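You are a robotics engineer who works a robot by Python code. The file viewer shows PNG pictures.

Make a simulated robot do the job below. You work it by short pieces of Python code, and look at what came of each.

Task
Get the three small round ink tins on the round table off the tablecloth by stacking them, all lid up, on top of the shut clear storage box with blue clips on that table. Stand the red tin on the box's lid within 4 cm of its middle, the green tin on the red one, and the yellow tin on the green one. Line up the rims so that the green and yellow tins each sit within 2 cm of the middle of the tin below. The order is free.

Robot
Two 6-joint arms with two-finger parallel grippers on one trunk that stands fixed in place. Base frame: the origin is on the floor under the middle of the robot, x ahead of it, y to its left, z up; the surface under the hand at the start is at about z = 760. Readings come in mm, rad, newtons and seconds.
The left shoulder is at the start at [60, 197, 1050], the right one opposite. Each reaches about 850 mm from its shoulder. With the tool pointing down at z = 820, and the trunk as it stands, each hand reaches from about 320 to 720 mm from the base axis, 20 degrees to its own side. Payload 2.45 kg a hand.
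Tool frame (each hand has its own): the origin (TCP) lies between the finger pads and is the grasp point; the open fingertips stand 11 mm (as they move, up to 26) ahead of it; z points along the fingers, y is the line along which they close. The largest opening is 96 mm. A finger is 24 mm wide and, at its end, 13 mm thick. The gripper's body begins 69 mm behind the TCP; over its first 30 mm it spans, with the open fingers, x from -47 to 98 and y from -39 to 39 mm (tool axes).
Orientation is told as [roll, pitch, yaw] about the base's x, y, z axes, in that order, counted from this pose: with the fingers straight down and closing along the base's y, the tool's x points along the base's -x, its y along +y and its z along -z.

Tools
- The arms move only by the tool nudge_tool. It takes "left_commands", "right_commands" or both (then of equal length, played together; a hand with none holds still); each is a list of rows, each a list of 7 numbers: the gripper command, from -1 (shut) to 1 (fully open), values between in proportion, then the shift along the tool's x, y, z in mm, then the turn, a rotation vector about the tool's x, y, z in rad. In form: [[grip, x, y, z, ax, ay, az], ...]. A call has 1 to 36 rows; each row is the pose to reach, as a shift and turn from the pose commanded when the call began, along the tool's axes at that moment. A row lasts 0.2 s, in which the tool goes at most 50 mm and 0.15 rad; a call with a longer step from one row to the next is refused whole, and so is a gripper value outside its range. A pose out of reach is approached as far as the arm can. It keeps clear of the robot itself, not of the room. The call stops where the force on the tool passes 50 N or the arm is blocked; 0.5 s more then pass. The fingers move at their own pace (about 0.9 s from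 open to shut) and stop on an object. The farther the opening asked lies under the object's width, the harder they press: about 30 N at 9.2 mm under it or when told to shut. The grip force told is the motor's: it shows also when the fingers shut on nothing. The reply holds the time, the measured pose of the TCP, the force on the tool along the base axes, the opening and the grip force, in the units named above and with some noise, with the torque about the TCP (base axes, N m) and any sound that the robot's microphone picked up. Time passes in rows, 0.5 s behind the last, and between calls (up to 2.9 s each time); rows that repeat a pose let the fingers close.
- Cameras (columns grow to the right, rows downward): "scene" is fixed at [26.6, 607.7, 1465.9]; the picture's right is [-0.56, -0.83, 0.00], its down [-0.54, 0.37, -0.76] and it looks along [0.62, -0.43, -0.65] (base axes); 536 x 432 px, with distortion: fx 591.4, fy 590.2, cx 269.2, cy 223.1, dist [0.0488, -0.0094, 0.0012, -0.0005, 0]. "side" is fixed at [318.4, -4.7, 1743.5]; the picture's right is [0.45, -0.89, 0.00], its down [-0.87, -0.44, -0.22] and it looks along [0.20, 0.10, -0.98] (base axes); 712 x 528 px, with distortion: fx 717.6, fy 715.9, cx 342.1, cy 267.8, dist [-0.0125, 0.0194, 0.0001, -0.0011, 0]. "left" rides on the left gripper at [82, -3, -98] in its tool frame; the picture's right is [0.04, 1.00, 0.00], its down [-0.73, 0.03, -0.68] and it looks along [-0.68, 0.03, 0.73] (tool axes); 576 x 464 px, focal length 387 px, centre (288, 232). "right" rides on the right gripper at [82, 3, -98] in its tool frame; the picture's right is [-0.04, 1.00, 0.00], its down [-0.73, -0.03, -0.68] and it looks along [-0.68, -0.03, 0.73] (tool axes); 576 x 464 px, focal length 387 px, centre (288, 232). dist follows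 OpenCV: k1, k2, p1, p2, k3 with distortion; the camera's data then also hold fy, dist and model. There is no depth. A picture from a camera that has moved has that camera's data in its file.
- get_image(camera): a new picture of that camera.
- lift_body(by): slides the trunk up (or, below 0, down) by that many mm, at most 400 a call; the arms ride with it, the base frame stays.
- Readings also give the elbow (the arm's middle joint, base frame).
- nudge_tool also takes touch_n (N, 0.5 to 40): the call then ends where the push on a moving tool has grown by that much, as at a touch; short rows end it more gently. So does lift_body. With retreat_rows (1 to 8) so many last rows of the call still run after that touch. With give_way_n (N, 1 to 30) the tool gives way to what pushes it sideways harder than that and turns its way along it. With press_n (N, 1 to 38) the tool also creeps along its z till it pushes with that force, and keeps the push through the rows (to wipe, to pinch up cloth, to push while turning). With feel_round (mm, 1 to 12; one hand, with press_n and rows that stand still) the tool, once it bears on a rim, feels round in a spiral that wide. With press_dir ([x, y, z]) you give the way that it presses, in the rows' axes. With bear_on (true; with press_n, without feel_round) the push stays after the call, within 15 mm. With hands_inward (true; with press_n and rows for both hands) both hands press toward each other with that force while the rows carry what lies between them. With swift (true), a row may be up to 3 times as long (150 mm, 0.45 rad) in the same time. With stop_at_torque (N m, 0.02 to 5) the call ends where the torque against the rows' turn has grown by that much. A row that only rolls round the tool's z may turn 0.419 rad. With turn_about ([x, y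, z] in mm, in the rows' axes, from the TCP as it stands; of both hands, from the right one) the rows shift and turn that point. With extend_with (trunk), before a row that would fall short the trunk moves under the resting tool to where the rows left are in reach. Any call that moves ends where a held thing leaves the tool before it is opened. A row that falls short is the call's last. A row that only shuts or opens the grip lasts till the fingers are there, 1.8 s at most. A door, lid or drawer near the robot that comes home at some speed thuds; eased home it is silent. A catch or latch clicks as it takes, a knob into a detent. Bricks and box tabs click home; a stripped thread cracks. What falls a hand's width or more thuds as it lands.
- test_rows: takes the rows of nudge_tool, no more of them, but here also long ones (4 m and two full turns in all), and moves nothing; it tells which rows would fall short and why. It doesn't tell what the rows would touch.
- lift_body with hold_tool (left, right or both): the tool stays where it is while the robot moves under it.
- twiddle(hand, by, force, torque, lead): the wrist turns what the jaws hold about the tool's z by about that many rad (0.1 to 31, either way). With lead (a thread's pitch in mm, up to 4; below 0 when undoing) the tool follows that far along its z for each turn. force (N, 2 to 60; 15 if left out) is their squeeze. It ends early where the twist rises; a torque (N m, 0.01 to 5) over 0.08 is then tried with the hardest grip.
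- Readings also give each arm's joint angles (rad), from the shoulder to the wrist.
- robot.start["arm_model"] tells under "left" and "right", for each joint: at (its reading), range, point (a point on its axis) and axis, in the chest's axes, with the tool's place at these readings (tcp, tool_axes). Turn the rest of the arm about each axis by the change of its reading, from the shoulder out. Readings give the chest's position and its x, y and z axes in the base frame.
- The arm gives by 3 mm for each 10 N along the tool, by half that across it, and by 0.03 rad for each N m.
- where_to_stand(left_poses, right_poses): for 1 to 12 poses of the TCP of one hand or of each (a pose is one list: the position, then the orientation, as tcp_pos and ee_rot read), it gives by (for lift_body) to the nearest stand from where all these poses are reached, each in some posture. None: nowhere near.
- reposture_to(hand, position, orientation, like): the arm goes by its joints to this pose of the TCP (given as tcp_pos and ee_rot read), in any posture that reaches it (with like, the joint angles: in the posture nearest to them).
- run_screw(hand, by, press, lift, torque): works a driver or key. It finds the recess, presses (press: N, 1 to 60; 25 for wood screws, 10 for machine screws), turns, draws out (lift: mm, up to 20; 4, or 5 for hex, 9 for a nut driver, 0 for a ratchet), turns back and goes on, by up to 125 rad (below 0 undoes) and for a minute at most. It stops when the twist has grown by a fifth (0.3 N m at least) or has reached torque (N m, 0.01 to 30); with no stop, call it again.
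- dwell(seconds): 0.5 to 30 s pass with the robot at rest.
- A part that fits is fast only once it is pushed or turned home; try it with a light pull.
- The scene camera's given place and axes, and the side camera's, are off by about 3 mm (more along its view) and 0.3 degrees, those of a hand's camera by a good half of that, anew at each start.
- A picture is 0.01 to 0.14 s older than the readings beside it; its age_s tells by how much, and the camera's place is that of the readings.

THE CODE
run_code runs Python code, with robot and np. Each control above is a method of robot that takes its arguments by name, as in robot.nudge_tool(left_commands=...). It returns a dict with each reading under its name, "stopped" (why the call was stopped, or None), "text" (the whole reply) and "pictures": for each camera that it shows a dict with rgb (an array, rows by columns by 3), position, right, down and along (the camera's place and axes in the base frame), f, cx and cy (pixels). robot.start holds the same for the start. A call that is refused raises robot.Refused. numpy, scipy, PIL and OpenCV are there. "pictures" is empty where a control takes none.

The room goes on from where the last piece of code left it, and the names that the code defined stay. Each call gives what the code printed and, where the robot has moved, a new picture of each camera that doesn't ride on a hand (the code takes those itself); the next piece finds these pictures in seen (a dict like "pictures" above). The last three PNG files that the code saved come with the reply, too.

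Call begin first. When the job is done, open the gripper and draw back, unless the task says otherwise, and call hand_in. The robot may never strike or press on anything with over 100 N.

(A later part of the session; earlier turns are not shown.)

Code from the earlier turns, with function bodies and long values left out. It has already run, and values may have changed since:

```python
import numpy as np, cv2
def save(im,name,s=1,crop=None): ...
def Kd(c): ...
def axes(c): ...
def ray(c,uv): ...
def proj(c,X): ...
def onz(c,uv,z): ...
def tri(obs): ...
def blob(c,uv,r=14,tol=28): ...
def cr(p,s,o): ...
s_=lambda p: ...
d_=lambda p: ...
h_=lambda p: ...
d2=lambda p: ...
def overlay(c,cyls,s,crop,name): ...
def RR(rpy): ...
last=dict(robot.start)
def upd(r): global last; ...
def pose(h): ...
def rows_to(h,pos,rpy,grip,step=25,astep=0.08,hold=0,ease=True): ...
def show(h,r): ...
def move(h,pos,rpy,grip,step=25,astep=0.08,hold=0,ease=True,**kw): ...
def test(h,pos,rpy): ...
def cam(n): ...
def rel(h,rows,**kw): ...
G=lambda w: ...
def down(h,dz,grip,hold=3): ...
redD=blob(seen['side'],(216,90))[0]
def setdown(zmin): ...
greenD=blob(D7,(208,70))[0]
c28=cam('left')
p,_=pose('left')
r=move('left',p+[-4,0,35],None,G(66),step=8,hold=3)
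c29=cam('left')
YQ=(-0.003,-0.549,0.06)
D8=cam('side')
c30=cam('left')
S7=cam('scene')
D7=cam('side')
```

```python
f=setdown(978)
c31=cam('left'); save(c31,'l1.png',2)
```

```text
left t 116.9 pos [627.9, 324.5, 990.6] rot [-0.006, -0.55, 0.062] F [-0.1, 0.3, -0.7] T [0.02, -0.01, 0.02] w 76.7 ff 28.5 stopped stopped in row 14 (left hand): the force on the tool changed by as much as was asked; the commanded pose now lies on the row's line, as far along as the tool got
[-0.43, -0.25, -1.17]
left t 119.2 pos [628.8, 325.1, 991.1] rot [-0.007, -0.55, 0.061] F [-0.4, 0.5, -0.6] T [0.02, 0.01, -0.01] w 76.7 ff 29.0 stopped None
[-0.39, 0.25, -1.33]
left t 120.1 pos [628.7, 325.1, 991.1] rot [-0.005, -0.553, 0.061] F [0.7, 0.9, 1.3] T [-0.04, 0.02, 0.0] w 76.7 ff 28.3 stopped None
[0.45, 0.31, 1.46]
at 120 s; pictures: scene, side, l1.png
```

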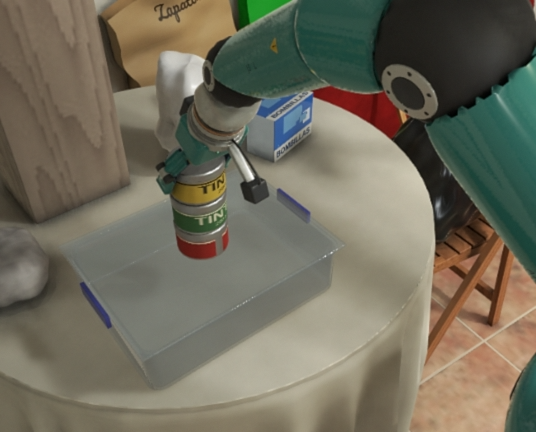

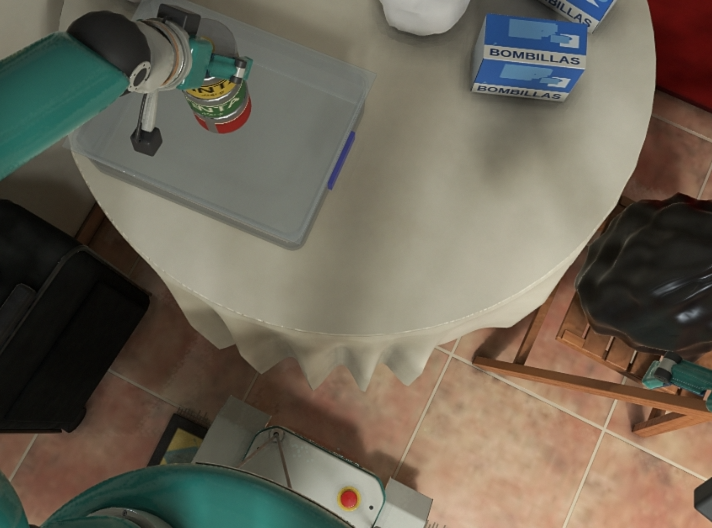

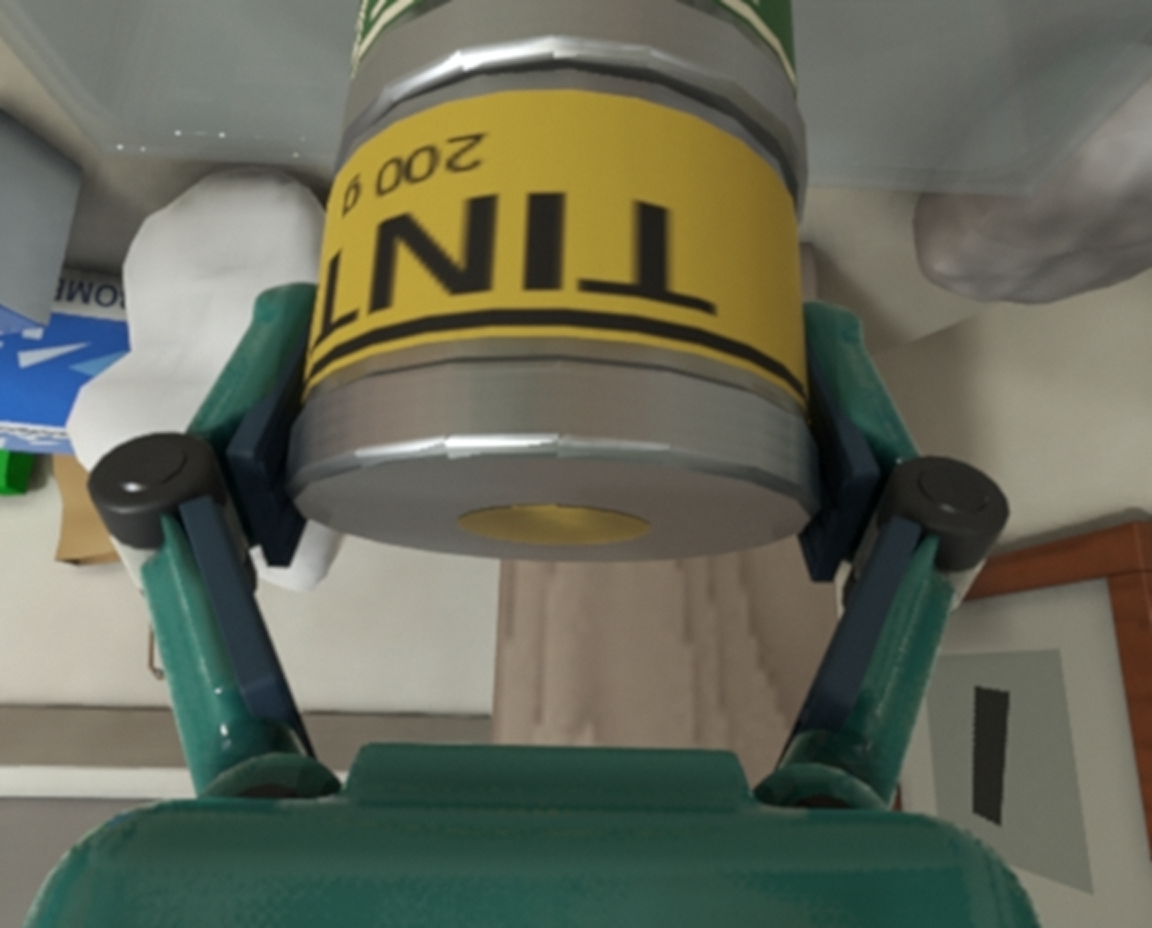

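```python
rel('left',[[G(w),0,0,0,0,0,0] for w in (72,77,82,88,96,96)])
p,_=pose('left')
move('left',p+[-40,-2.4,60],None,1,step=12,hold=1)
move('left',(450,310,1060),(0,-0.4,0.06),1,step=22,hold=2)
c32=cam('left'); save(c32,'l1.png',2)
move('left',(450,130,1090),(0,-0.2,0.0),1,step=25,hold=1)
r=upd(robot.dwell(seconds=3)); show('left',r)
S9=cam('scene'); D9=cam('side')
yD=blob(D9,proj(D9,(618.5,323,1016.3))[0])[0]; yS=blob(S9,proj(S9,(619.5,323.5,1016.3))[0])[0]
print('yellow',tri([(S9,yS),(D9,yD)]), onz(D9,yD,1016.3))
print('green',onz(D9,greenD,965.3),'red',onz(D9,redD,914.3))
lid=[onz(D9,d_(q),863.3) for q in [(1306,295),(1003,977),(50,585)]]
print('lid middle (same camera)',(lid[0]+lid[2])/2)
save(S9,'s.png',5,(110,110,300,290)); save(D9,'d.png',4,(50,0,390,270))
```

```text
left t 122.1 pos [627.8, 325.2, 990.0] rot [-0.006, -0.545, 0.071] F [0.4, -0.6, -0.2] T [-0.01, -0.03, -0.01] w 96.0 ff 0.1 stopped None
left t 124.6 pos [588.7, 322.0, 1048.9] rot [-0.006, -0.545, 0.071] F [-0.8, 0.7, 1.0] T [0.01, 0.02, -0.02] w 96.0 ff 0.0 stopped None
left t 127.1 pos [449.7, 311.2, 1058.5] rot [0.006, -0.406, 0.049] F [-0.5, -0.8, 0.3] T [0.02, -0.02, 0.01] w 96.0 ff 0.1 stopped None
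left t 130.0 pos [450.5, 128.1, 1091.6] rot [0.0, -0.196, 0.004] F [-0.5, 0.8, 0.0] T [0.02, 0.0, 0.02] w 96.0 ff 0.1 stopped None
left t 133.0 pos [450.4, 128.4, 1091.8] rot [0.0, -0.198, 0.004] F [-0.5, 0.3, 0.3] T [-0.02, -0.01, 0.0] w 96.0 ff 0.2 stopped None
yellow (array([ 619.39710902,  322.71299266, 1017.57690922]), [array([0.7, 0.4]), array([-0.2, -1. ])]) [ 618.98627949  322.44102795 1016.3       ]
green [618.48500178 323.15713105 965.3       ] red [618.6954691  322.86709628 914.3       ]
lid middle (same camera) [615.76344423 323.82533395 863.3       ]
at 133 s; pictures: scene, side, l1.png, s.png, d.png
```

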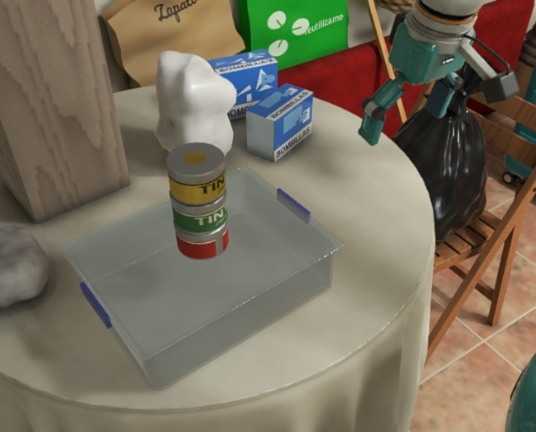

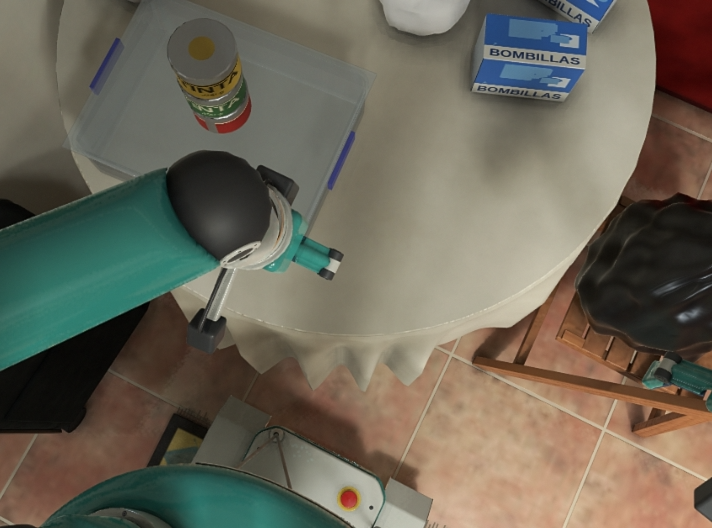

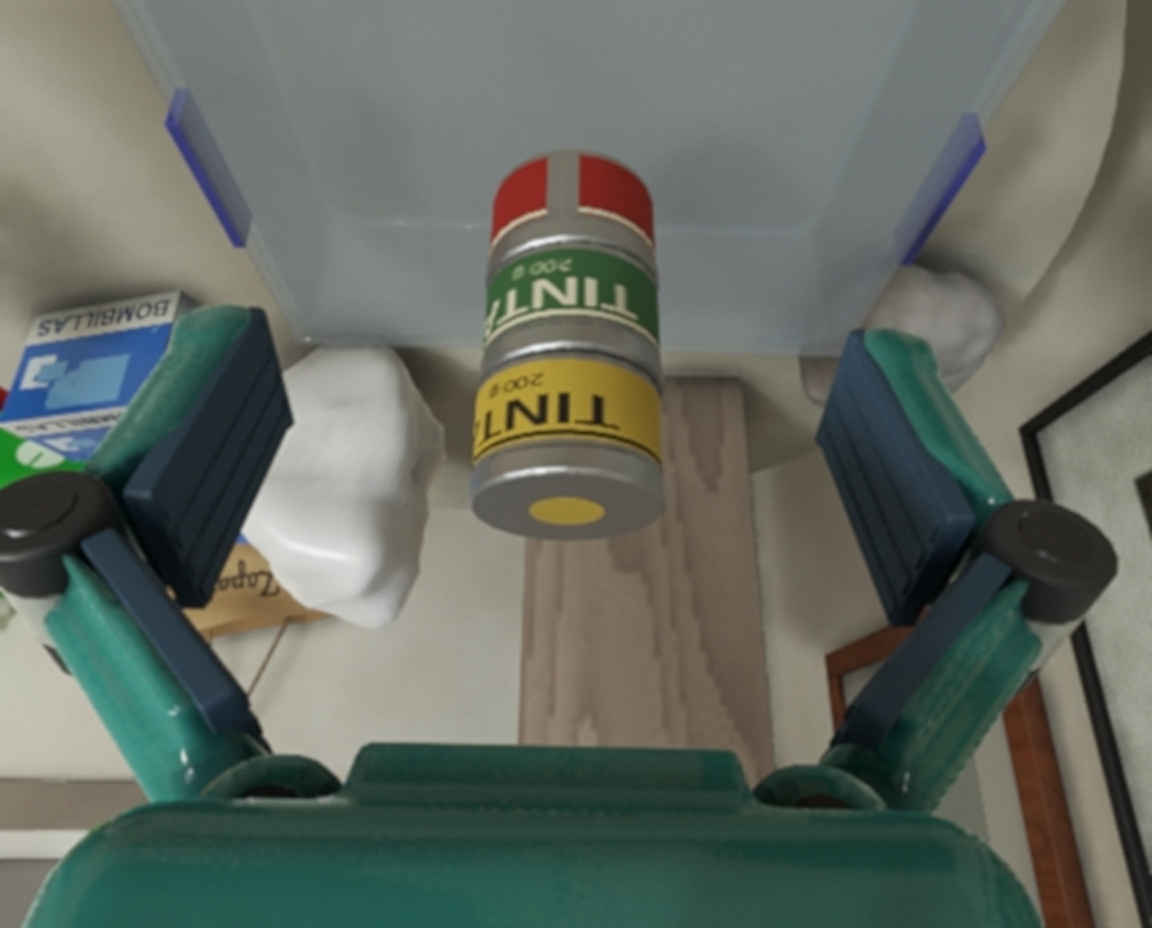

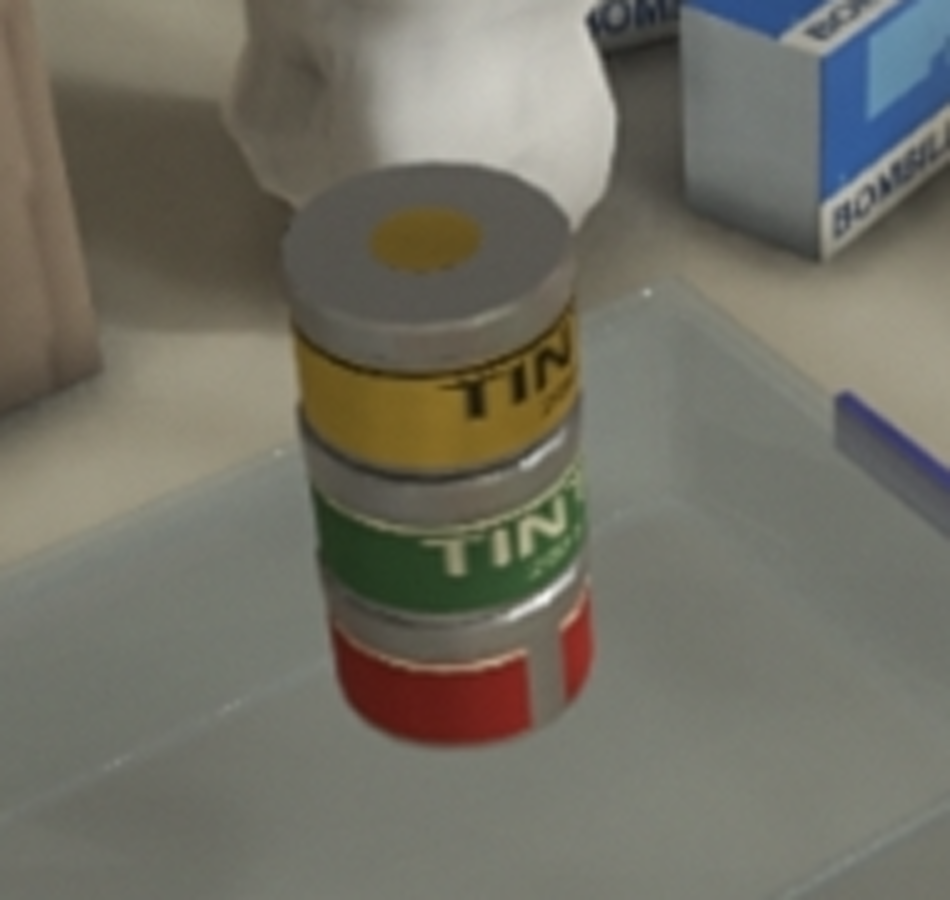

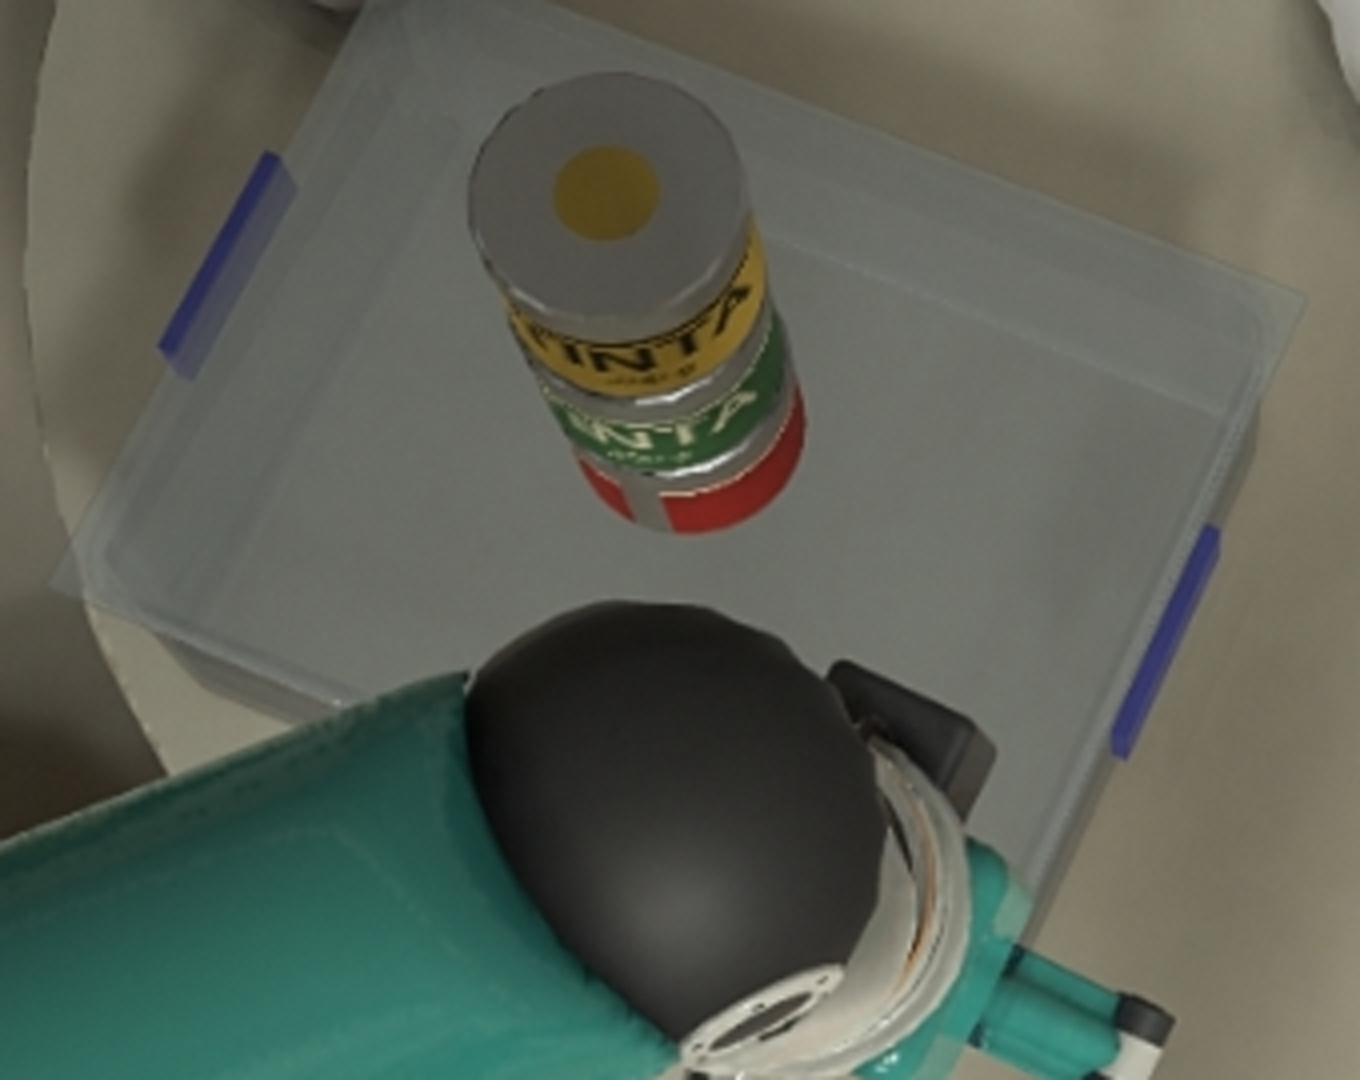

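Request:
hand_in()

```text
Handed in.
```

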